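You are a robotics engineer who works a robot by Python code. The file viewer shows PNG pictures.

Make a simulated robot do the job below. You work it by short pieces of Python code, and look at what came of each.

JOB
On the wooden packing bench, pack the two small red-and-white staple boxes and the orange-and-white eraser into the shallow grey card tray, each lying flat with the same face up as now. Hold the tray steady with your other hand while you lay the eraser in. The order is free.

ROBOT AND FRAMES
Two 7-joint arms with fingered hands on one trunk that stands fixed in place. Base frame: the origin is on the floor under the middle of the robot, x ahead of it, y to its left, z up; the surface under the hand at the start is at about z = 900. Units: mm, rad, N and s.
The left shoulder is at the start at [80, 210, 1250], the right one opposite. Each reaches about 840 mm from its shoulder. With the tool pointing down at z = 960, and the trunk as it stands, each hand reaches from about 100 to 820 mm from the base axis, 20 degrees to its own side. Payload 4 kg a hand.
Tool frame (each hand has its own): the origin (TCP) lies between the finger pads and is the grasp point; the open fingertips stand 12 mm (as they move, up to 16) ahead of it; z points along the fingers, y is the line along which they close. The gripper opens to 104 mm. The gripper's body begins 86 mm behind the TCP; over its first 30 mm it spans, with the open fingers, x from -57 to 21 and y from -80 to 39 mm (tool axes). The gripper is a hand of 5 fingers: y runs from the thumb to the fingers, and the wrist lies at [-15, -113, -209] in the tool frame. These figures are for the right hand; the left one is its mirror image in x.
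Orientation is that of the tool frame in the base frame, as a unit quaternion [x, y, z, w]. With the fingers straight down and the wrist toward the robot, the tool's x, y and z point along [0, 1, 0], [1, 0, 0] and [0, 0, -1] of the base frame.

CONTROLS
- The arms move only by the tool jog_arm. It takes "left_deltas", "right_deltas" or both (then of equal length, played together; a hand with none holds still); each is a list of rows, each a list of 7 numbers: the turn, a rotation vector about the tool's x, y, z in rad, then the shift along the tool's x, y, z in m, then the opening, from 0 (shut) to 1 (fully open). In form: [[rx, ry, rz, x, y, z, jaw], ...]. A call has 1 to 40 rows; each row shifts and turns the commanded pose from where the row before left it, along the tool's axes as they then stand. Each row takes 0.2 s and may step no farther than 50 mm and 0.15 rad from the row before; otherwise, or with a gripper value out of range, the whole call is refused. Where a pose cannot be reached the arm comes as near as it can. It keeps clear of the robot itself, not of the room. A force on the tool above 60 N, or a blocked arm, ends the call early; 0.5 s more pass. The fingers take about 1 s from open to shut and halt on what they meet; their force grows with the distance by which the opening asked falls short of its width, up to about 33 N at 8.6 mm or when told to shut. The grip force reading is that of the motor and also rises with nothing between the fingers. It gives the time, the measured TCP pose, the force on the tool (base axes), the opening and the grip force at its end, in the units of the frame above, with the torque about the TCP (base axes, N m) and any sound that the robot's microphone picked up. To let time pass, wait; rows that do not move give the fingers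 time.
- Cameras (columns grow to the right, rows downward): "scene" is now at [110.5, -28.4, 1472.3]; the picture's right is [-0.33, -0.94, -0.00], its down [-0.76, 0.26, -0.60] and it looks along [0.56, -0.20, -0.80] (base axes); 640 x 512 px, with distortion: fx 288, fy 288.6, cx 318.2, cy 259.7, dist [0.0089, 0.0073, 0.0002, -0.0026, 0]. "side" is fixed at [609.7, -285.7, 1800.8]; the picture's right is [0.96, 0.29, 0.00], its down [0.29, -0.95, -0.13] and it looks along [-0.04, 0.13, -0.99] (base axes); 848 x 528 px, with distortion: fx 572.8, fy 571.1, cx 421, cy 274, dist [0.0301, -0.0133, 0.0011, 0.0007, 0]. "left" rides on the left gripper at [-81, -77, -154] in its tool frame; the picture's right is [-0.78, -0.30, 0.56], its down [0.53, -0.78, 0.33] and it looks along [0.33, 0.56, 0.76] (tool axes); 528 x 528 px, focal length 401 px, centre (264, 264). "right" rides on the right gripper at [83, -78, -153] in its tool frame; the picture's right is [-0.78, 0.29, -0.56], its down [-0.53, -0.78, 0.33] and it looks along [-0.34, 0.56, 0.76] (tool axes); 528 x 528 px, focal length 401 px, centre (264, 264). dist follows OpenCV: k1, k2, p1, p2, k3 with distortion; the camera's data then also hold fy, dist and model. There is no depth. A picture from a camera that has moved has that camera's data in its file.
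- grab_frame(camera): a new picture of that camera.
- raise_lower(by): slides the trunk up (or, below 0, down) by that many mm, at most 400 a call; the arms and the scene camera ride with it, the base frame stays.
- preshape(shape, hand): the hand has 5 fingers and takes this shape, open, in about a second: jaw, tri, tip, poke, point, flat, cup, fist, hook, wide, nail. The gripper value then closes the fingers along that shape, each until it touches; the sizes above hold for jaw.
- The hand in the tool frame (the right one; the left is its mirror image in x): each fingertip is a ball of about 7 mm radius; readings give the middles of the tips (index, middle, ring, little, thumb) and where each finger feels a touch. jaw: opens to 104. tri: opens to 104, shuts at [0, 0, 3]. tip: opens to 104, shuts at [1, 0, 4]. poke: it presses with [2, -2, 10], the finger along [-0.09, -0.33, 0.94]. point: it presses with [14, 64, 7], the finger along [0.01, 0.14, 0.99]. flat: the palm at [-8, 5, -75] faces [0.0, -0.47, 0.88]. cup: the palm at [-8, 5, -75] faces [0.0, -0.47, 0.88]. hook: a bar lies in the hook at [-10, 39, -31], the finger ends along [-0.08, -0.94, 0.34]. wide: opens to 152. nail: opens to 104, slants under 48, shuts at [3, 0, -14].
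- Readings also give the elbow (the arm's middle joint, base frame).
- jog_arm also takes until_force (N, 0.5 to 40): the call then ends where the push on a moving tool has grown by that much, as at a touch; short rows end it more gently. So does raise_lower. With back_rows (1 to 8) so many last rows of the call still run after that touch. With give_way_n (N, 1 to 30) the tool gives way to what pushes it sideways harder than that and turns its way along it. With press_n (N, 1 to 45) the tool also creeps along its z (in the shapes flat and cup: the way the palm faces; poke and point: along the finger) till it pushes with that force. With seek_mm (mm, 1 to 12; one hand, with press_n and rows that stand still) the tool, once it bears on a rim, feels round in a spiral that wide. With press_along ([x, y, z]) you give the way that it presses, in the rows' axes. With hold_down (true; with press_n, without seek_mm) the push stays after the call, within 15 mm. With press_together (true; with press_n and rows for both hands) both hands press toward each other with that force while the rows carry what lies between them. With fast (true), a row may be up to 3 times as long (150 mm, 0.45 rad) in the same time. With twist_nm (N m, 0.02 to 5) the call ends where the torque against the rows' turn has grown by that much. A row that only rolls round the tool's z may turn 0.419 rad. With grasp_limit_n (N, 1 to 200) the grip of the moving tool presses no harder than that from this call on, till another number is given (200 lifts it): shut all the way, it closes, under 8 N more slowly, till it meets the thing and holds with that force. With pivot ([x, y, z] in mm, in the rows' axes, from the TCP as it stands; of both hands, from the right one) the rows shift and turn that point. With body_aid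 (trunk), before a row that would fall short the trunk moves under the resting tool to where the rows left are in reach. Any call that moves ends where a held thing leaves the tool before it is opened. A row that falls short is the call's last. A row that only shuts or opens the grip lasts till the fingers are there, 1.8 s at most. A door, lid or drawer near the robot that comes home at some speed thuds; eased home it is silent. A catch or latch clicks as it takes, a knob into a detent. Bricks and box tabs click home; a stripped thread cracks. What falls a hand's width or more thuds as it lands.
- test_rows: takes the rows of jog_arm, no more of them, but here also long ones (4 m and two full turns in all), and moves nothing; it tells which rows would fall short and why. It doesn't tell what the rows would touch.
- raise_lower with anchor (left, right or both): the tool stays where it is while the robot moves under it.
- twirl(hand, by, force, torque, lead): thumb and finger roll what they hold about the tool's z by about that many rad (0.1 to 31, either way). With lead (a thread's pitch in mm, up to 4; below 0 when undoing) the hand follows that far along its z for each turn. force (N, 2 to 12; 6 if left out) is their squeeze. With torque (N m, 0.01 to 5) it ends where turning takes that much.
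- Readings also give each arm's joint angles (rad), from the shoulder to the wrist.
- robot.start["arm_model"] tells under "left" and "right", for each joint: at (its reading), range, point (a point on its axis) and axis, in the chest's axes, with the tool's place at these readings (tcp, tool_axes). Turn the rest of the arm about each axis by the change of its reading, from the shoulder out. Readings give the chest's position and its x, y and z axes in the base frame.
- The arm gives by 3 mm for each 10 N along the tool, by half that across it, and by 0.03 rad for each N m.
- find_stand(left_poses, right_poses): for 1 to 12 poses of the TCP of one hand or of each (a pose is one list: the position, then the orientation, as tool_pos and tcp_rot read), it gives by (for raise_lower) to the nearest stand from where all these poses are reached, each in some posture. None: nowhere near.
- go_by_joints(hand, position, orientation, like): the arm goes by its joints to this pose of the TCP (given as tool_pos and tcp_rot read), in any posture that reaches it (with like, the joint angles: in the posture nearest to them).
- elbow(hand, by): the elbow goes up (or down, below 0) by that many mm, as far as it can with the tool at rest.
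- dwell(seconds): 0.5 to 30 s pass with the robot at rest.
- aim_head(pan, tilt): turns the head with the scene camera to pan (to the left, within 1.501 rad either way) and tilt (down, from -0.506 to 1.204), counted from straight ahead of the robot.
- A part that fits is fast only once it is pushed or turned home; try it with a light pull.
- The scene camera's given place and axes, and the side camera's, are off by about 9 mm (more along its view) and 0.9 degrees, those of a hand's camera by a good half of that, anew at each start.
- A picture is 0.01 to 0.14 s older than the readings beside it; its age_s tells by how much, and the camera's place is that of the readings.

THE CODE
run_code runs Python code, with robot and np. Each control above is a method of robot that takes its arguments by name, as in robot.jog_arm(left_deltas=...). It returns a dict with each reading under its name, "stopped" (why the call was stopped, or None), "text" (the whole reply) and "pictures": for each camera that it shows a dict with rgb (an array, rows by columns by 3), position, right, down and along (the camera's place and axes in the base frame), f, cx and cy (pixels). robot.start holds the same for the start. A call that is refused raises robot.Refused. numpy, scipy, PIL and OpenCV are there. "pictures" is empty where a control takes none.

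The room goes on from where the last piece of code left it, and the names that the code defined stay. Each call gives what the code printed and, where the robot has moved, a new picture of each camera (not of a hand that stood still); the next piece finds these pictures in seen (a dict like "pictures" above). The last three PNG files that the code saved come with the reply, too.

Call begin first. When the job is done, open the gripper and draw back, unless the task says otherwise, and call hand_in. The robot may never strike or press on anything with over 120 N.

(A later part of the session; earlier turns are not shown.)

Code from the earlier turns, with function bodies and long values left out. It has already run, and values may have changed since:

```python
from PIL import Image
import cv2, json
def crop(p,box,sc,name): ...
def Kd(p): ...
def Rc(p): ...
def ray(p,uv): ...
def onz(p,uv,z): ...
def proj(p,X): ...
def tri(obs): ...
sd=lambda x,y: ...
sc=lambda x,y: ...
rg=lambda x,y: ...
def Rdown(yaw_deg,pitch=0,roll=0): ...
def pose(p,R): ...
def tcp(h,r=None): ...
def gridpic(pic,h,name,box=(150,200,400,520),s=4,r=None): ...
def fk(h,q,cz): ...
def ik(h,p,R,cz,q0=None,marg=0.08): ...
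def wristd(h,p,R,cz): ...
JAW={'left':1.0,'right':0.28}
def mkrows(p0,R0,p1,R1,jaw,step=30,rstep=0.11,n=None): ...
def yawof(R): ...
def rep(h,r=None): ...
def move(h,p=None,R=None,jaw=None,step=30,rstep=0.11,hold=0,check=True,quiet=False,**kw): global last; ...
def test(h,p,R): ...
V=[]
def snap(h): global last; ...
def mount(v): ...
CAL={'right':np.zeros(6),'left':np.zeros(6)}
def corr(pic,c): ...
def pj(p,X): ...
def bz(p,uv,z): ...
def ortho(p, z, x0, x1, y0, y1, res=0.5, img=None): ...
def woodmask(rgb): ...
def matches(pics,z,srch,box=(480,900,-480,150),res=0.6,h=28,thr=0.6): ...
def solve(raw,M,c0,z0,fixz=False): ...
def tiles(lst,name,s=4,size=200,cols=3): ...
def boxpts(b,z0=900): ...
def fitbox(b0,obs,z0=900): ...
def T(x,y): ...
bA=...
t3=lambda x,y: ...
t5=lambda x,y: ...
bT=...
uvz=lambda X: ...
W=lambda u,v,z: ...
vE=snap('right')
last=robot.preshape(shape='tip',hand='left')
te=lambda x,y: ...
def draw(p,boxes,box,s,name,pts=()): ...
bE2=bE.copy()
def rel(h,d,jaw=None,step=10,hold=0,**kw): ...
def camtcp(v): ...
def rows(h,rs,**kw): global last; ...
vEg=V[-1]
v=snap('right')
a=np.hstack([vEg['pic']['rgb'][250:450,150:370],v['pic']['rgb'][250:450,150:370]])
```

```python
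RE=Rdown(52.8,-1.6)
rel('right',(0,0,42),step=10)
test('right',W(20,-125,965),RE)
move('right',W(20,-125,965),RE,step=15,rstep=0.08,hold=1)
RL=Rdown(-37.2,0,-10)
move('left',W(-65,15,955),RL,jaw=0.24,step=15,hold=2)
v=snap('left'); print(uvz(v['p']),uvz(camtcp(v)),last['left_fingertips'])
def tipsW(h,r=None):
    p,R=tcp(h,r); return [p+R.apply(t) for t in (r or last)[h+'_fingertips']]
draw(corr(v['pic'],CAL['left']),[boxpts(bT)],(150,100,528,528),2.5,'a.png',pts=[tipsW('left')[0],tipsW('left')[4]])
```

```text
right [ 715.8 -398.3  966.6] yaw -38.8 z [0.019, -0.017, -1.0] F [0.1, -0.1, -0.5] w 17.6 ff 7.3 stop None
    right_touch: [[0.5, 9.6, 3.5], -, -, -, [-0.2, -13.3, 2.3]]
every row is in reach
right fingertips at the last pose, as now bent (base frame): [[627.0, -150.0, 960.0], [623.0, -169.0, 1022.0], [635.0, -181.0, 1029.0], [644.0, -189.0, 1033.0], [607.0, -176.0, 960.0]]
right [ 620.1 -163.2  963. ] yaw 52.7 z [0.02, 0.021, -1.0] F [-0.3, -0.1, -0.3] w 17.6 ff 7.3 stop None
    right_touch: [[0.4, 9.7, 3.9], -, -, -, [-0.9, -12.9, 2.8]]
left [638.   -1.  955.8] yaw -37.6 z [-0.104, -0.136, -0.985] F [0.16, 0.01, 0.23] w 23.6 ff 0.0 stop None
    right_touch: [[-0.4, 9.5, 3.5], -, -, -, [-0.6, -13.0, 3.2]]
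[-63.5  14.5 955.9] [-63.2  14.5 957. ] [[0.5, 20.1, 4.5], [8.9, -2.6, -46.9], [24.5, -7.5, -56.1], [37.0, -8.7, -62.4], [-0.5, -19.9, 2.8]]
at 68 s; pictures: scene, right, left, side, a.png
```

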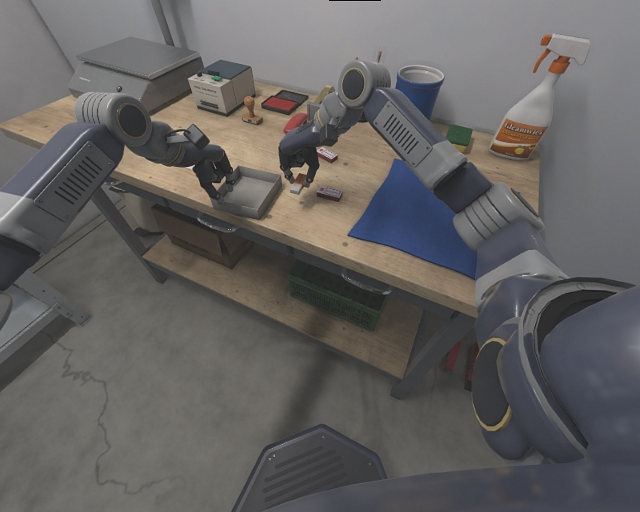

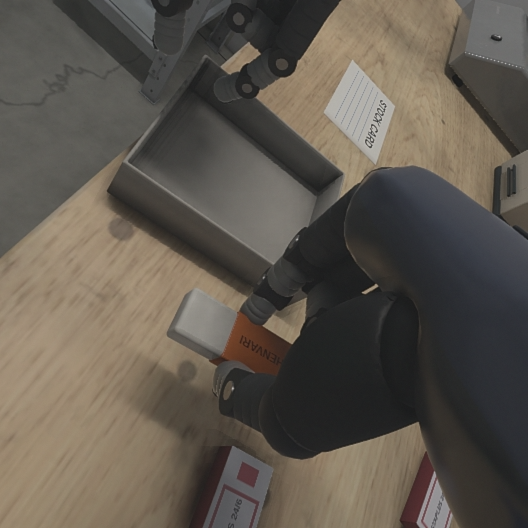

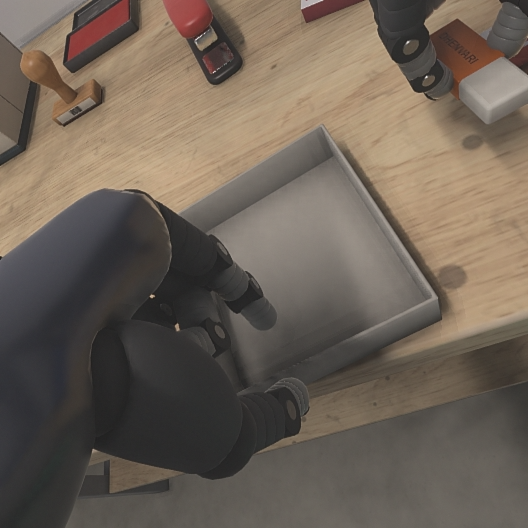

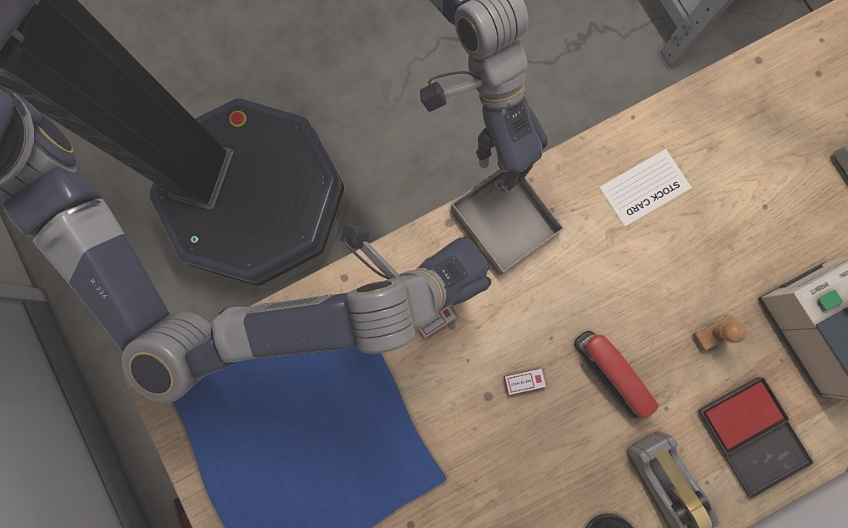

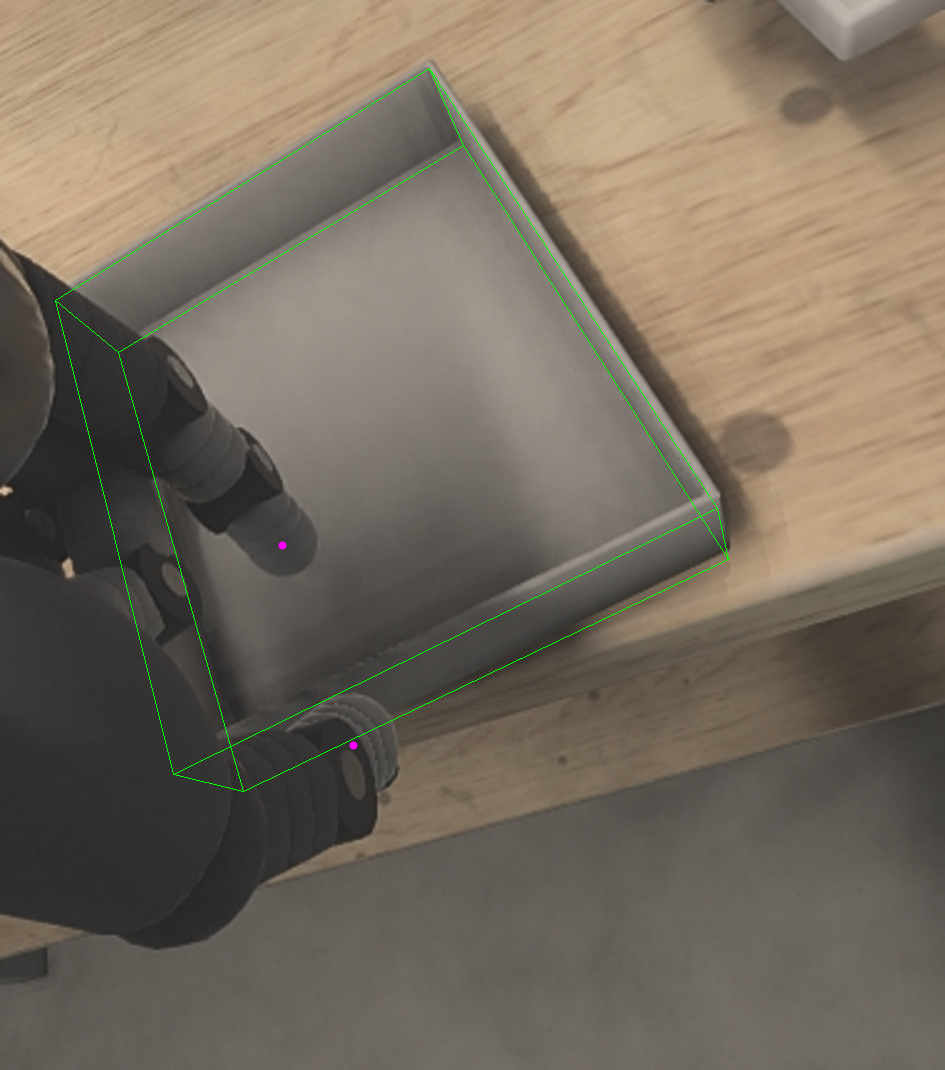

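```python
rel('left',(0,0,-36),step=4,until_force=2.5)
print(uvz(tcp('left')[0]))
if last['stopped'] is None:
    rows('left',[[0,0,0,0,0,0,0.18],[0,0,0,0,0,0,0.12],[0,0,0,0,0,0,0.08],[0,0,0,0,0,0,0.08]],grasp_limit_n=6)
v=snap('left'); rep('left')
draw(corr(v['pic'],CAL['left']),[boxpts(bT)],(150,60,528,488),2.5,'a.png',pts=[tipsW('left')[0],tipsW('left')[4]])
```

```text
left [637.    0.7 922.1] yaw -37.6 z [-0.102, -0.135, -0.986] F [-0.7, 0.3, -1.0] w 23.6 ff 0.0 stop None
    right_touch: [[1.2, 10.3, 4.2], -, -, -, [0.6, -12.0, 3.3]]
[-65.4  15.2 922.1]
left [637.    0.8 922.2] yaw -37.6 z [-0.104, -0.136, -0.985] F [-0.09, -0.13, 0.1] w 11.6 ff 6.2 stop None
    left_touch: [[-1.7, 2.6, 1.2], -, -, -, [-0.9, -1.4, 0.9]]
    right_touch: [[1.1, 10.1, 4.9], -, -, -, [-0.6, -11.5, 3.4]]
   tips [-2.1, 6.7, 1.8] [-1.0, -8.8, 0.4]
left [637.    0.8 922.2] yaw -37.6 z [-0.104, -0.136, -0.985] F [0.26, 0.24, -0.13] w 10.4 ff 6.6 stop None
    left_touch: [[-0.9, 2.0, 2.2], -, -, -, [0.2, -1.3, 1.3]]
    right_touch: [[1.4, 10.0, 5.6], -, -, -, [-1.0, -11.7, 2.9]]
at 73 s; pictures: scene, left, side, a.png
```

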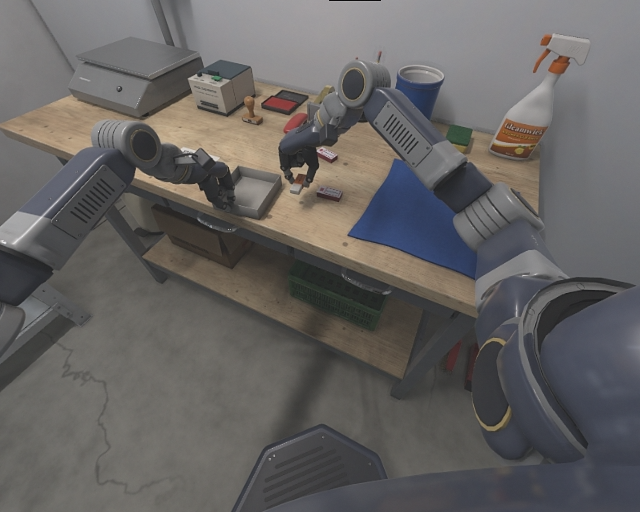

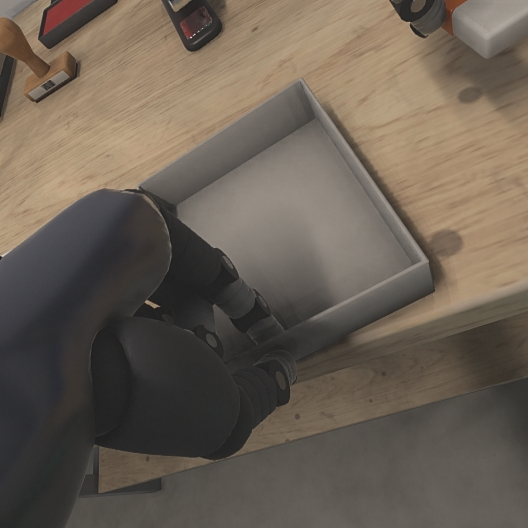

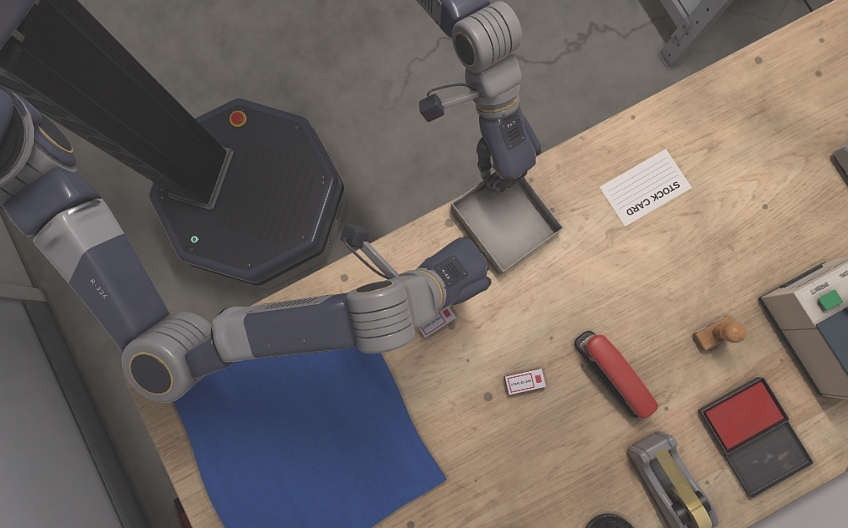

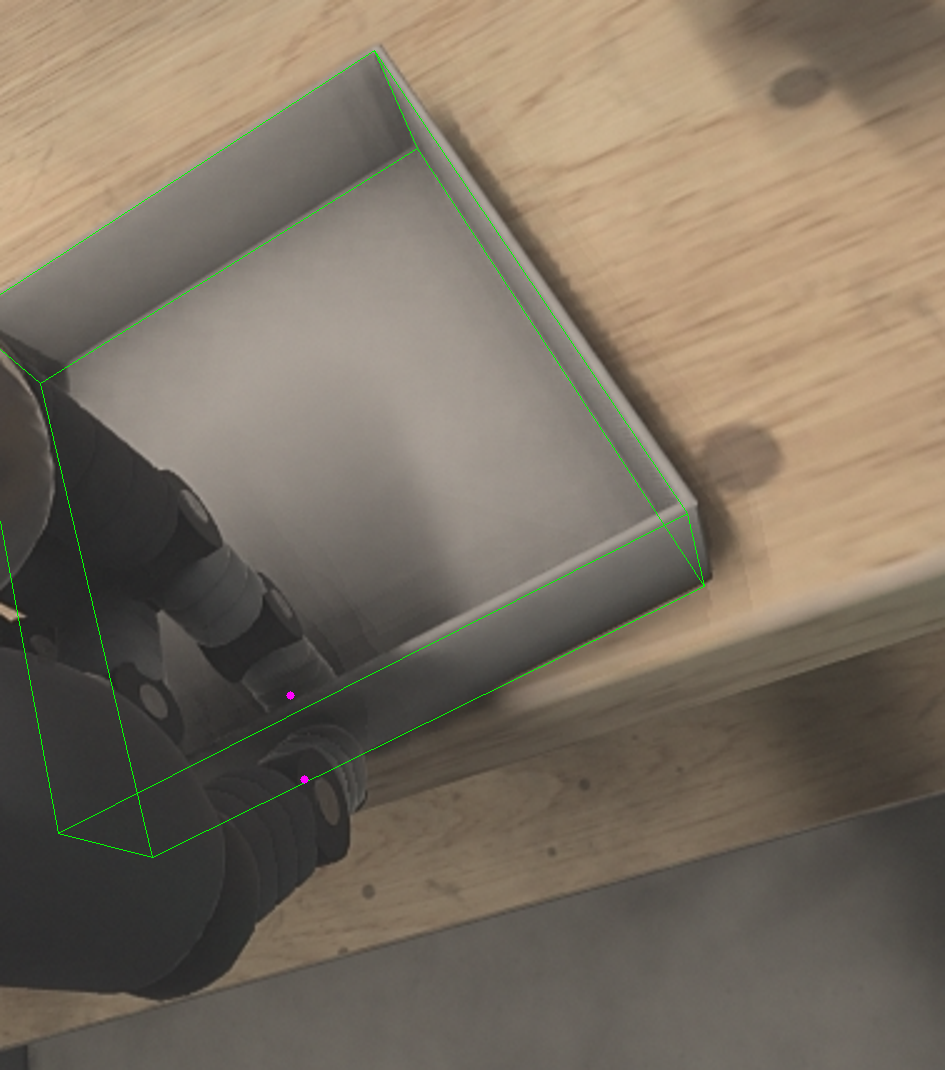

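```python
pa=tcp('left')[1].inv().apply([0,0,-1])
rows('left',[[0,0,0,0,0,0,0.0]]*8,grasp_limit_n=8,press_n=2.5,press_along=list(map(float,pa)),hold_down=True)
print([l for l in last['text'].split('\n') if not l.startswith(('left_','right_'))])
test('right',W(20,-45,962),RE)
move('right',W(20,-45,962),RE,step=10,hold=2); rep('left')
```

```text
left [635.8   0.4 920.6] yaw -37.6 z [-0.104, -0.136, -0.985] F [-0.54, 0.29, 2.9] w 10.1 ff 7.4 stop None
    left_touch: [[-1.7, 2.2, 1.5], -, -, -, [-0.3, -1.2, 1.6]]
    right_touch: [[0.5, 10.2, 4.4], -, -, -, [1.7, -11.5, 2.9]]
   tips [-2.3, 5.9, 1.4] [-0.3, -6.8, 0.4]
['time_s: 75.2', "left joints allow a turn about the tool's z of: [0.873, -1.92]", 'trunk travel left (down, up): [-520.0, 320.0]', 'chest position: [3.7, 0.5, 1146.2]', 'chest axes: [[1.0, 0.0, -0.0031], [0.0, 1.0, 0.0004], [0.0031, -0.0004, 1.0]]', 'head pan, tilt: [-0.333, 0.929]']
every row is in reach
right fingertips at the last pose, as now bent (base frame): [[676.0, -85.0, 958.0], [672.0, -104.0, 1022.0], [684.0, -116.0, 1029.0], [693.0, -124.0, 1033.0], [656.0, -110.0, 959.0]]
right [669.2 -97.7 963.2] yaw 53.2 z [0.014, 0.023, -1.0] F [0.15, 0.24, -0.06] w 16.5 ff 6.9 stop None
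    left_touch: [[-2.4, 2.3, 1.3], -, -, -, [0.1, -0.9, 1.4]]
    right_touch: [[1.5, 9.4, 3.3], -, -, -, [0.7, -13.1, 4.0]]
left [635.9   0.4 920.5] yaw -37.6 z [-0.104, -0.136, -0.985] F [-0.58, 0.02, 2.58] w 10.0 ff 7.8 stop None
    left_touch: [[-2.4, 2.3, 1.3], -, -, -, [0.1, -0.9, 1.4]]
    right_touch: [[1.5, 9.4, 3.3], -, -, -, [0.7, -13.1, 4.0]]
at 78 s; pictures: scene, right, side
```

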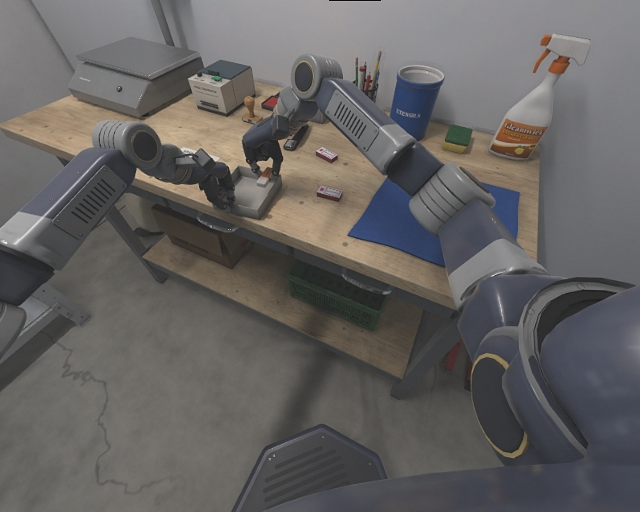

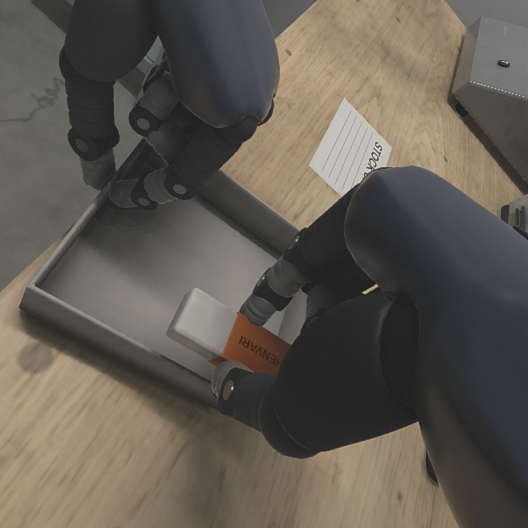

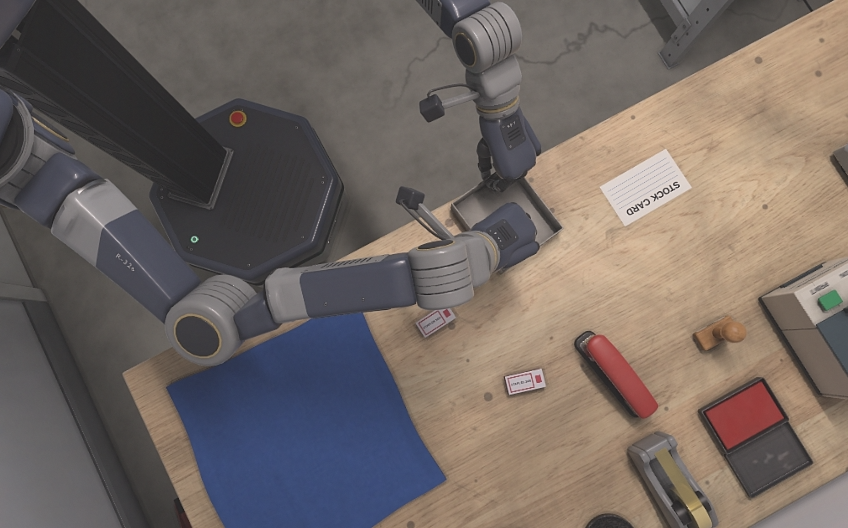

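```python
move('right',W(18,2,960),RE,step=8,hold=1,until_force=3)
if last['stopped'] is None:
    move('right',W(18,2,926),RE,step=5,hold=2,until_force=3)
v=snap('right'); rep('left'); print(uvz(v['p']),uvz(camtcp(v)))
vl=robot.grab_frame(camera='left')['pictures']['left']
draw(corr(v['pic'],CAL['right']),[boxpts(bT)],(0,100,428,528),2.4,'a.png')
draw(corr(vl,CAL['left']),[boxpts(bT)],(100,0,528,428),2.4,'b.png')
```

```text
right [694.2 -60.  959.8] yaw 52.7 z [0.022, 0.02, -1.0] F [-0.1, -0.1, 0.1] w 16.5 ff 7.4 stop None
    left_touch: [[-2.4, 1.7, 1.6], -, -, -, [-1.4, -0.9, 1.3]]
    right_touch: [[0.0, 9.1, 3.8], -, -, -, [0.0, -12.7, 3.1]]
right [695.9 -59.9 925.3] yaw 52.5 z [0.012, 0.023, -1.0] F [0.41, -0.07, -0.4] w 16.6 ff 6.7 stop None
    left_touch: [[-2.2, 2.2, 1.7], -, -, -, [-1.1, -0.5, 1.2]]
    right_touch: [[1.5, 8.4, 4.2], -, -, -, [0.2, -13.2, 3.4]]
left [636.    0.7 920.5] yaw -37.6 z [-0.104, -0.136, -0.985] F [-0.51, 0.09, 2.79] w 9.0 ff 8.3 stop None
    left_touch: [[-1.9, 1.7, 2.3], -, -, -, [-1.5, -1.1, 1.2]]
    right_touch: [[0.9, 9.2, 4.3], -, -, -, [-0.4, -12.3, 3.2]]
[ 18.1   2.7 925.4] [ 17.9   2.2 926.4]
at 83 s; pictures: scene, right, side, a.png, b.png
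```

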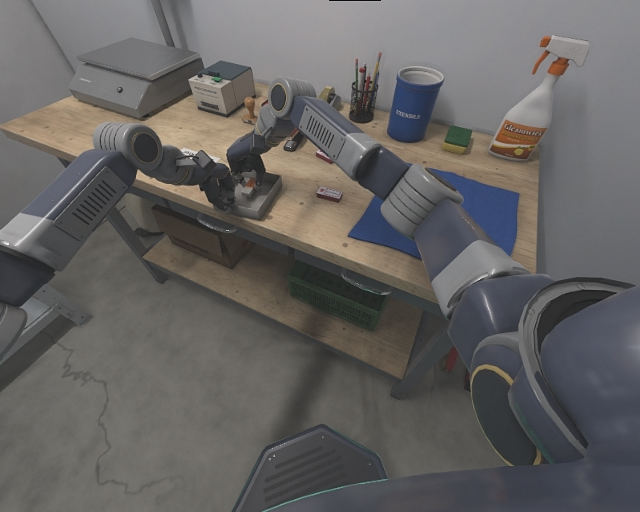

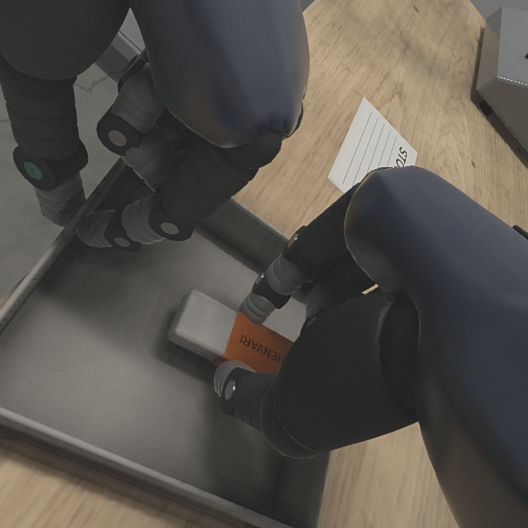

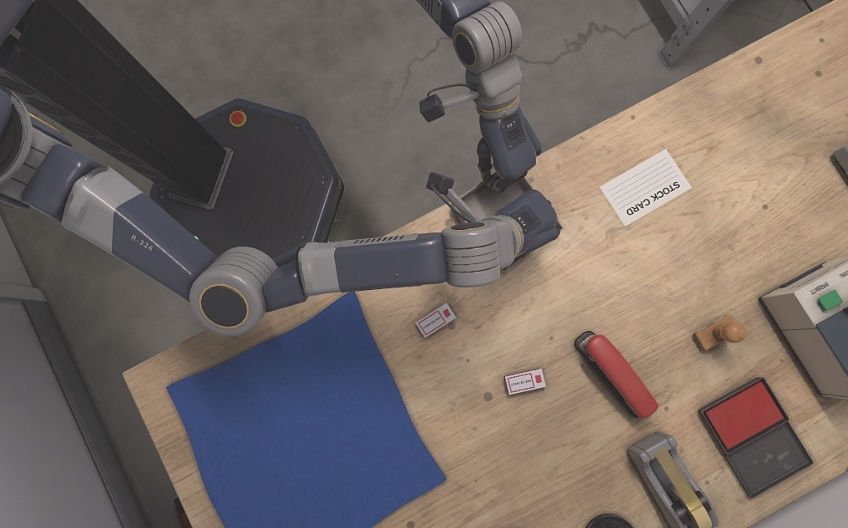

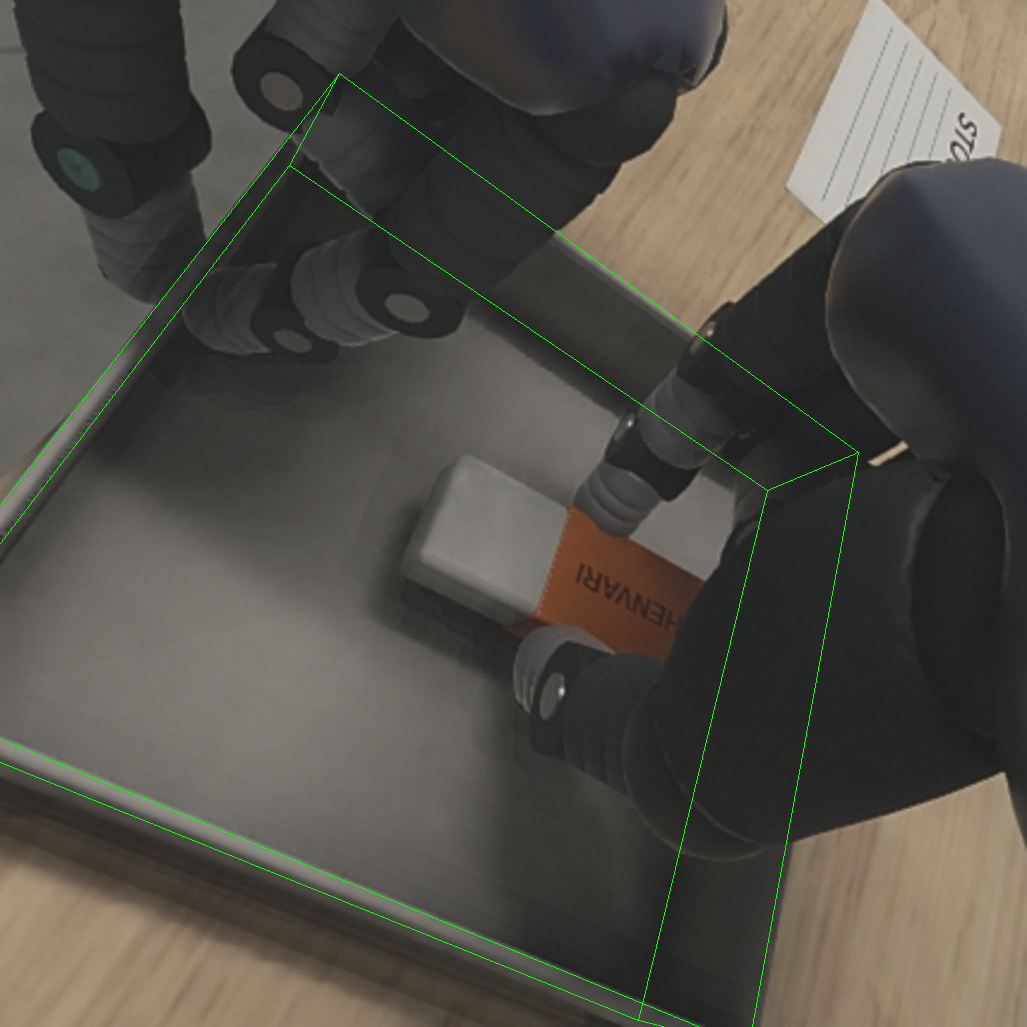

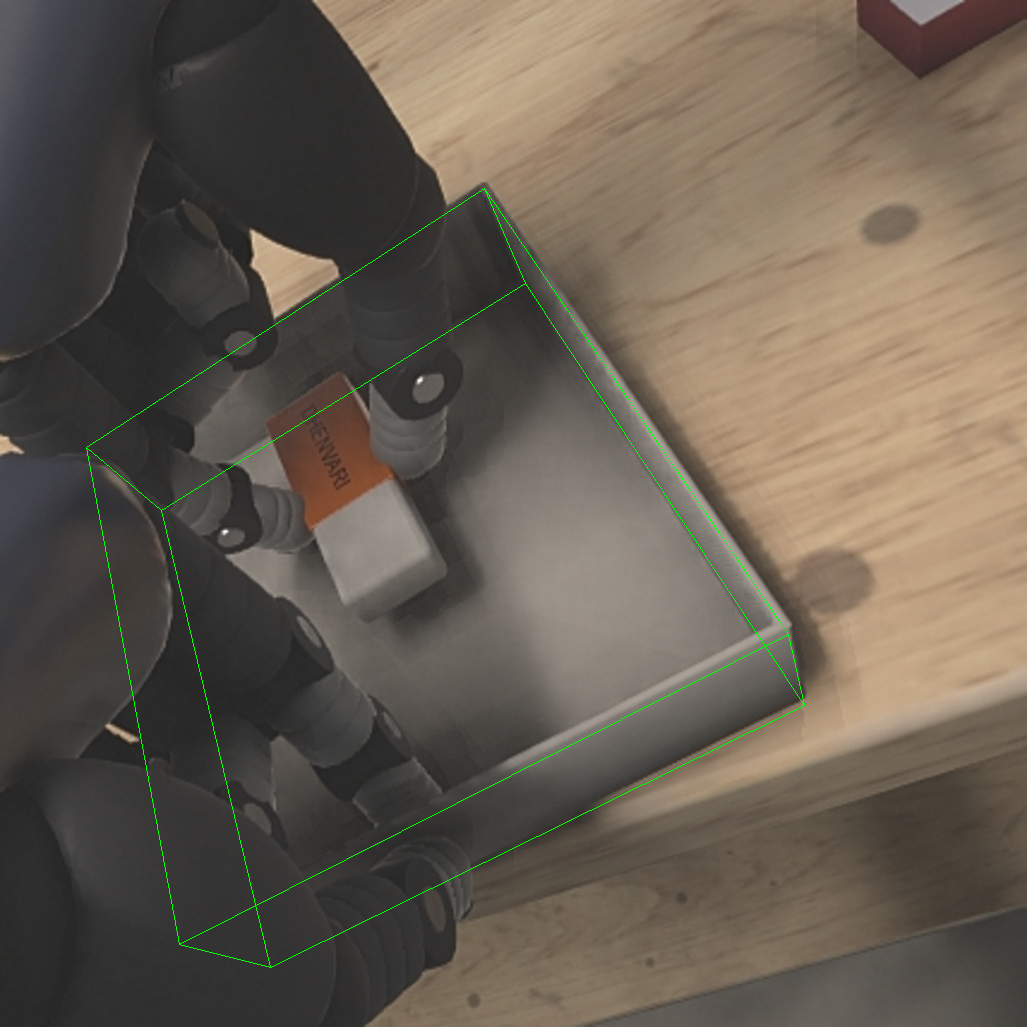

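```python
rel('right',(0,0,-15),step=1.0,until_force=1.8)
last=robot.dwell(seconds=0.5); rep('right'); rep('left')
z=tcp('right')[0][2]
if 912<z<918:
    rows('right',[[0,0,0,0,0,0,0.2],[0,0,0,0,0,0,0.25],[0,0,0,0,0,0,0.3],[0,0,0,0,0,0,0.32],[0,0,0,0,0,0,0.32],[0,0,0,0,0,0,0.32]])
    rep('left')
```

```text
right [695.4 -60.2 917.3] yaw 52.7 z [0.013, 0.021, -1.0] F [0.8, -0.3, -0.6] w 18.4 ff 7.1 stop stopped in row 12 (right hand): the force on the tool changed by as much as was asked; the commanded pose now lies on the row's line, as far along as the tool got
    left_touch: [[-1.3, 1.7, 2.5], -, -, -, [-1.3, -1.7, 1.1]]
    right_touch: [[1.4, 9.5, 3.8], -, -, -, [1.1, -12.4, 3.4]]
right [695.4 -60.1 917.3] yaw 52.8 z [0.014, 0.023, -1.0] F [0.14, -0.09, -0.35] w 18.4 ff 7.4 stop None
    left_touch: [[-2.0, 1.6, 2.1], -, -, -, [-1.2, -0.9, 0.7]]
    right_touch: [[0.9, 8.3, 4.1], -, -, -, [1.3, -12.4, 2.5]]
left [635.9   0.7 920.5] yaw -37.6 z [-0.104, -0.136, -0.985] F [-0.72, 0.26, 2.58] w 9.0 ff 7.5 stop None
    left_touch: [[-2.0, 1.6, 2.1], -, -, -, [-1.2, -0.9, 0.7]]
    right_touch: [[0.9, 8.3, 4.1], -, -, -, [1.3, -12.4, 2.5]]
right [695.4 -60.4 917.7] yaw 52.5 z [0.013, 0.021, -1.0] F [0.02, 0.48, 1.61] w 34.8 ff 0.1 stop None
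    left_touch: [[-2.0, 2.1, 1.5], -, -, -, [-0.7, -1.2, 1.5]]
    right_touch: [-, -, -, -, [4.3, -31.9, 12.3]]
   tips [0.1, 24.7, 4.3] [-0.8, -28.7, 2.3]
left [635.9   0.7 920.5] yaw -37.6 z [-0.104, -0.136, -0.985] F [-0.14, -0.03, 2.39] w 9.0 ff 7.9 stop None
    left_touch: [[-2.0, 2.1, 1.5], -, -, -, [-0.7, -1.2, 1.5]]
    right_touch: [-, -, -, -, [4.3, -31.9, 12.3]]
at 89 s; pictures: scene, right, side
```

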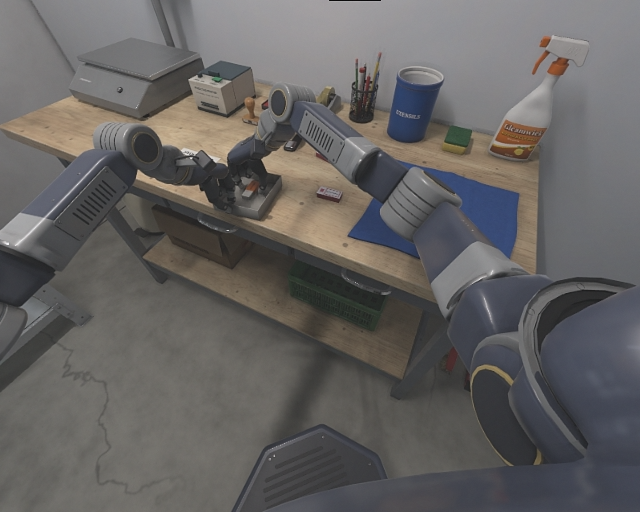

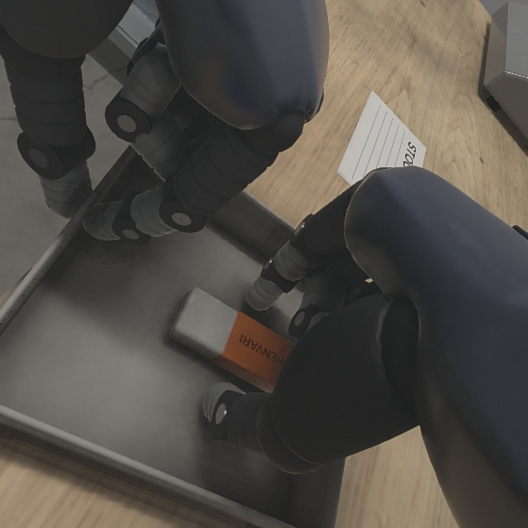

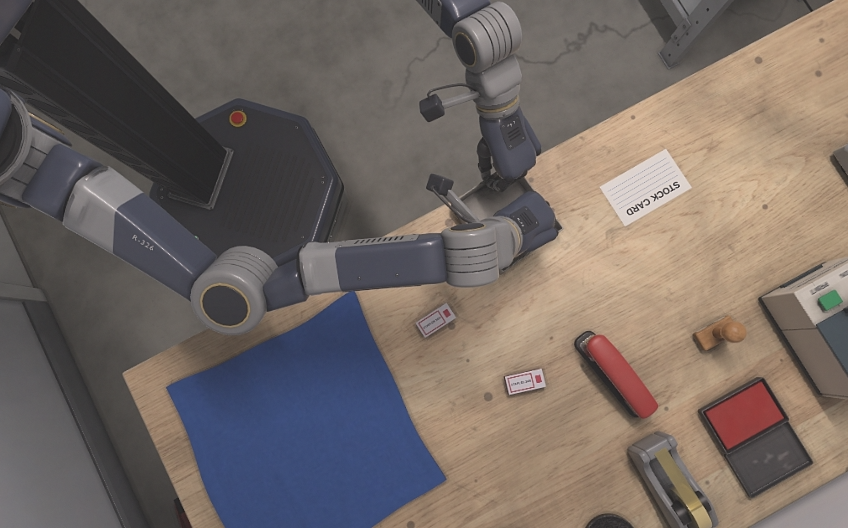

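```python
rel('right',(0,0,8),step=2)
rel('right',(0,0,45),step=8,hold=2)
last=robot.dwell(seconds=1.5)
move('right',W(20,-110,972),RE,step=15)
move('right',(bA[0],bA[1],960),Rdown(bA[2],-1),step=15,jaw=0.72,hold=3); rep('left')
vA=snap('right')
vl=robot.grab_frame(camera='left')['pictures']['left']
draw(corr(vA['pic'],CAL['right']),[boxpts(bA)],(120,220,370,500),4,'a.png')
draw(corr(vl,CAL['left']),[boxpts(bT)],(100,0,528,428),2.4,'b.png')
```

```text
right [696.7 -59.6 924.4] yaw 52.5 z [0.012, 0.023, -1.0] F [-0.9, -0.2, 0.3] w 32.2 ff 0.2 stop None
    left_touch: [[-2.8, 1.6, 1.8], -, -, -, [-1.2, -1.3, 1.5]]
right [696.9 -60.6 969.9] yaw 52.8 z [0.014, 0.023, -1.0] F [-0.1, 0.03, -0.06] w 32.2 ff 0.0 stop None
    left_touch: [[-2.0, 1.8, 2.4], -, -, -, [-1.1, -1.3, 0.9]]
right [ 627.8 -150.1  972.7] yaw 52.8 z [0.014, 0.023, -1.0] F [-0.7, 0.1, 0.1] w 32.2 ff 0.0 stop None
    left_touch: [[-2.5, 2.2, 1.6], -, -, -, [-0.4, -0.5, 1.1]]
right [ 621.1 -240.9  960.1] yaw 50.0 z [0.014, 0.008, -1.0] F [-0.02, 0.13, -0.13] w 78.1 ff 0.1 stop None
    left_touch: [[-1.6, 2.5, 1.7], -, -, -, [0.4, -1.0, 0.8]]
left [636.1   0.5 920.1] yaw -37.6 z [-0.104, -0.136, -0.985] F [-0.5, 0.35, 2.29] w 10.0 ff 8.3 stop None
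    left_touch: [[-1.6, 2.5, 1.7], -, -, -, [0.4, -1.0, 0.8]]
at 98 s; pictures: scene, right, side, a.png, b.png
```

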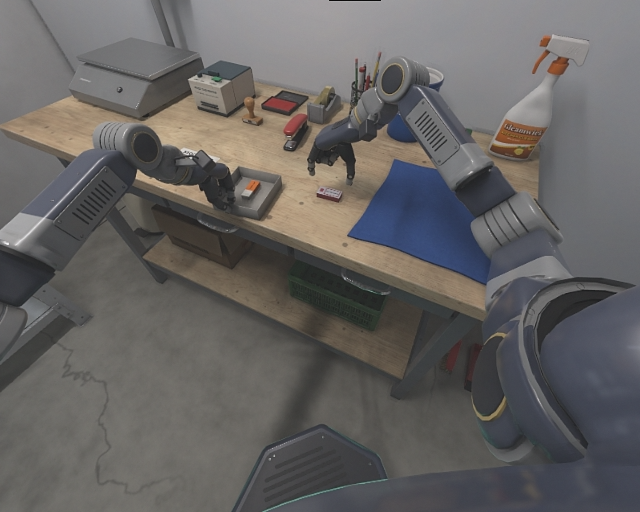

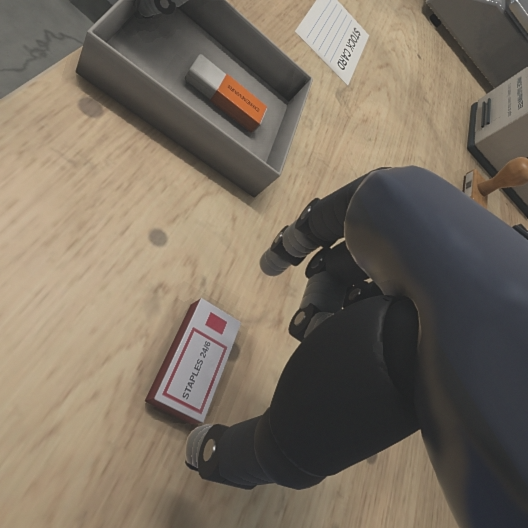

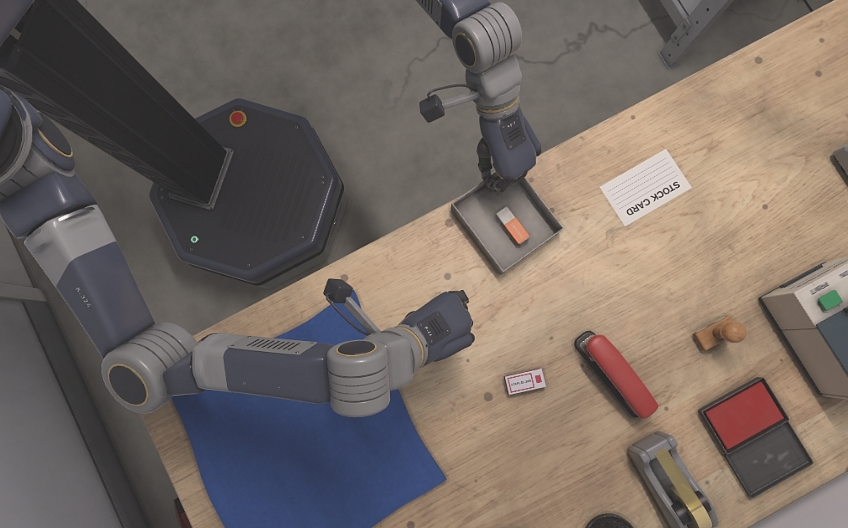

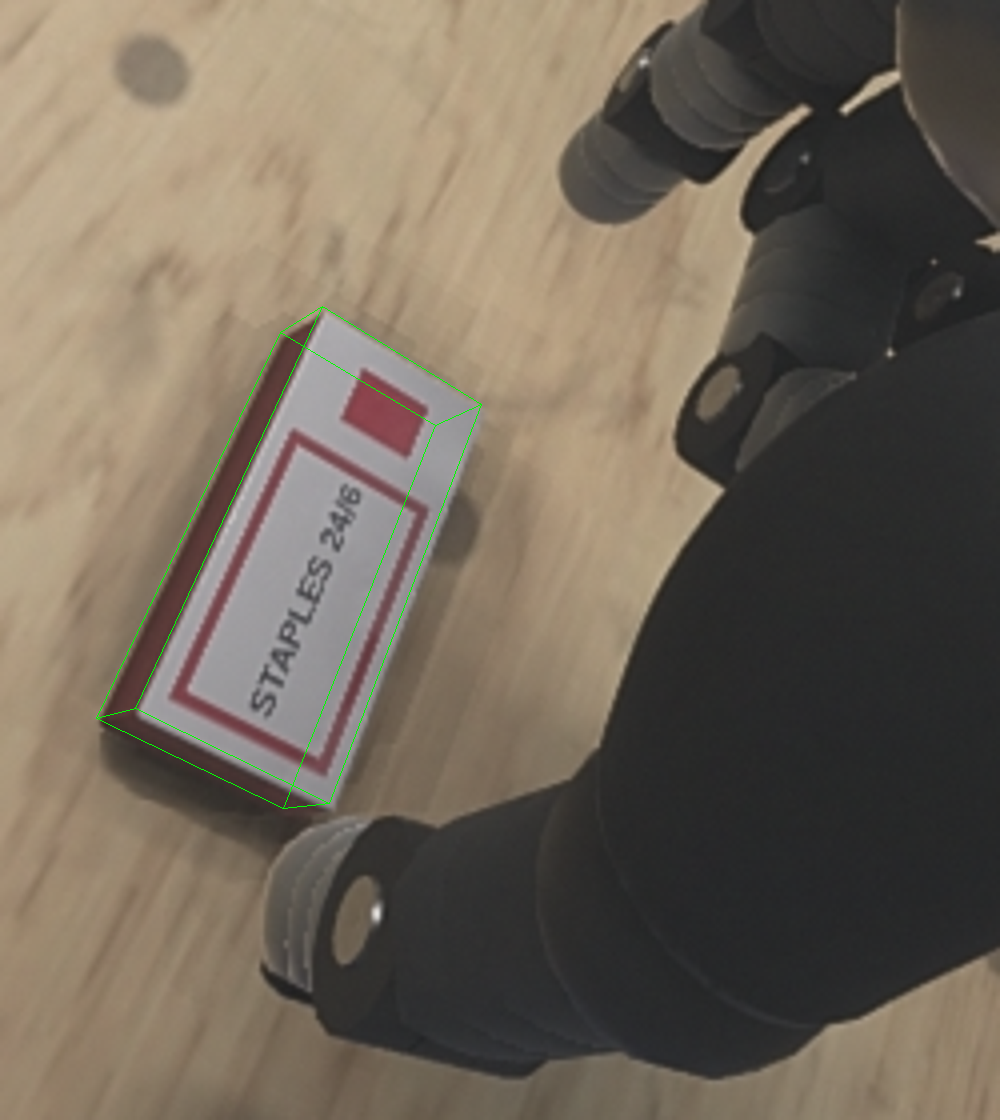

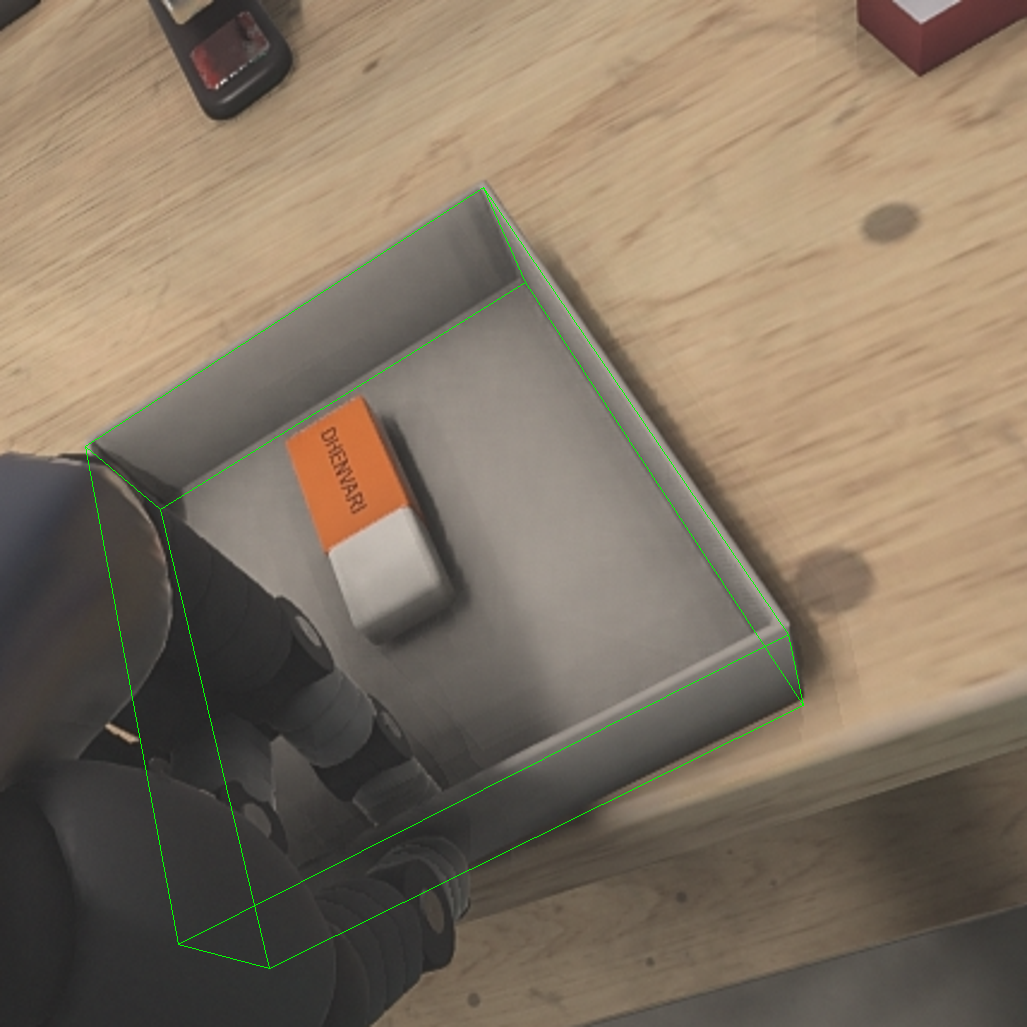

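```python
rows('left',[[0,0,0,0,0,0,0.12],[0,0,0,0,0,0,0.18],[0,0,0,0,0,0,0.24],[0,0,0,0,0,0,0.24],[0,0,0,0,0,0,0.24],[0,0,0,0,0,0,0.24]])
rel('left',(0,0,55),step=6)
move('left',W(-150,40,1000),Rdown(-60,-20),step=20)
move('right',(bA[0],bA[1],924),Rdown(bA[2],-1),step=8,hold=2,until_force=3)
v=snap('right'); print(v['p'],camtcp(v),last['right_fingertips'])
print('box in tool',v['R'].inv().apply(np.r_[bA[:2],907]-camtcp(v)))
draw(corr(v['pic'],CAL['right']),[boxpts(bA)],(150,220,400,500),4,'a.png',pts=[tipsW('right')[0],tipsW('right')[4]])
```

```text
left [636.9   1.2 918.3] yaw -37.6 z [-0.102, -0.135, -0.986] F [-0.03, 0.41, 0.5] w 26.3 ff 0.1 stop None
   tips [-1.2, 19.9, 3.5] [0.4, -21.1, 2.6]
left [637.3   1.8 972.5] yaw -37.6 z [-0.105, -0.134, -0.985] F [-0.2, 1.2, -0.4] w 26.5 ff 0.2 stop None
left [ 584.5   70.8 1000.7] yaw -59.8 z [0.179, -0.298, -0.938] F [0.1, -0.5, 0.6] w 26.5 ff 0.0 stop None
right [ 617.9 -236.4  924.2] yaw 49.9 z [0.018, 0.015, -1.0] F [0.36, -0.31, 0.08] w 78.1 ff 0.0 stop None
[ 617.9 -236.5  924.4] [ 618.9 -236.5  924.3] [[0.0, 44.0, 4.3], [-9.0, -3.4, -47.2], [-24.7, -6.6, -55.8], [-36.8, -8.8, -61.7], [-0.2, -45.8, 3.0]]
box in tool [-1.9 -1.4 17.3]
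at 107 s; pictures: scene, right, left, side, a.png
```

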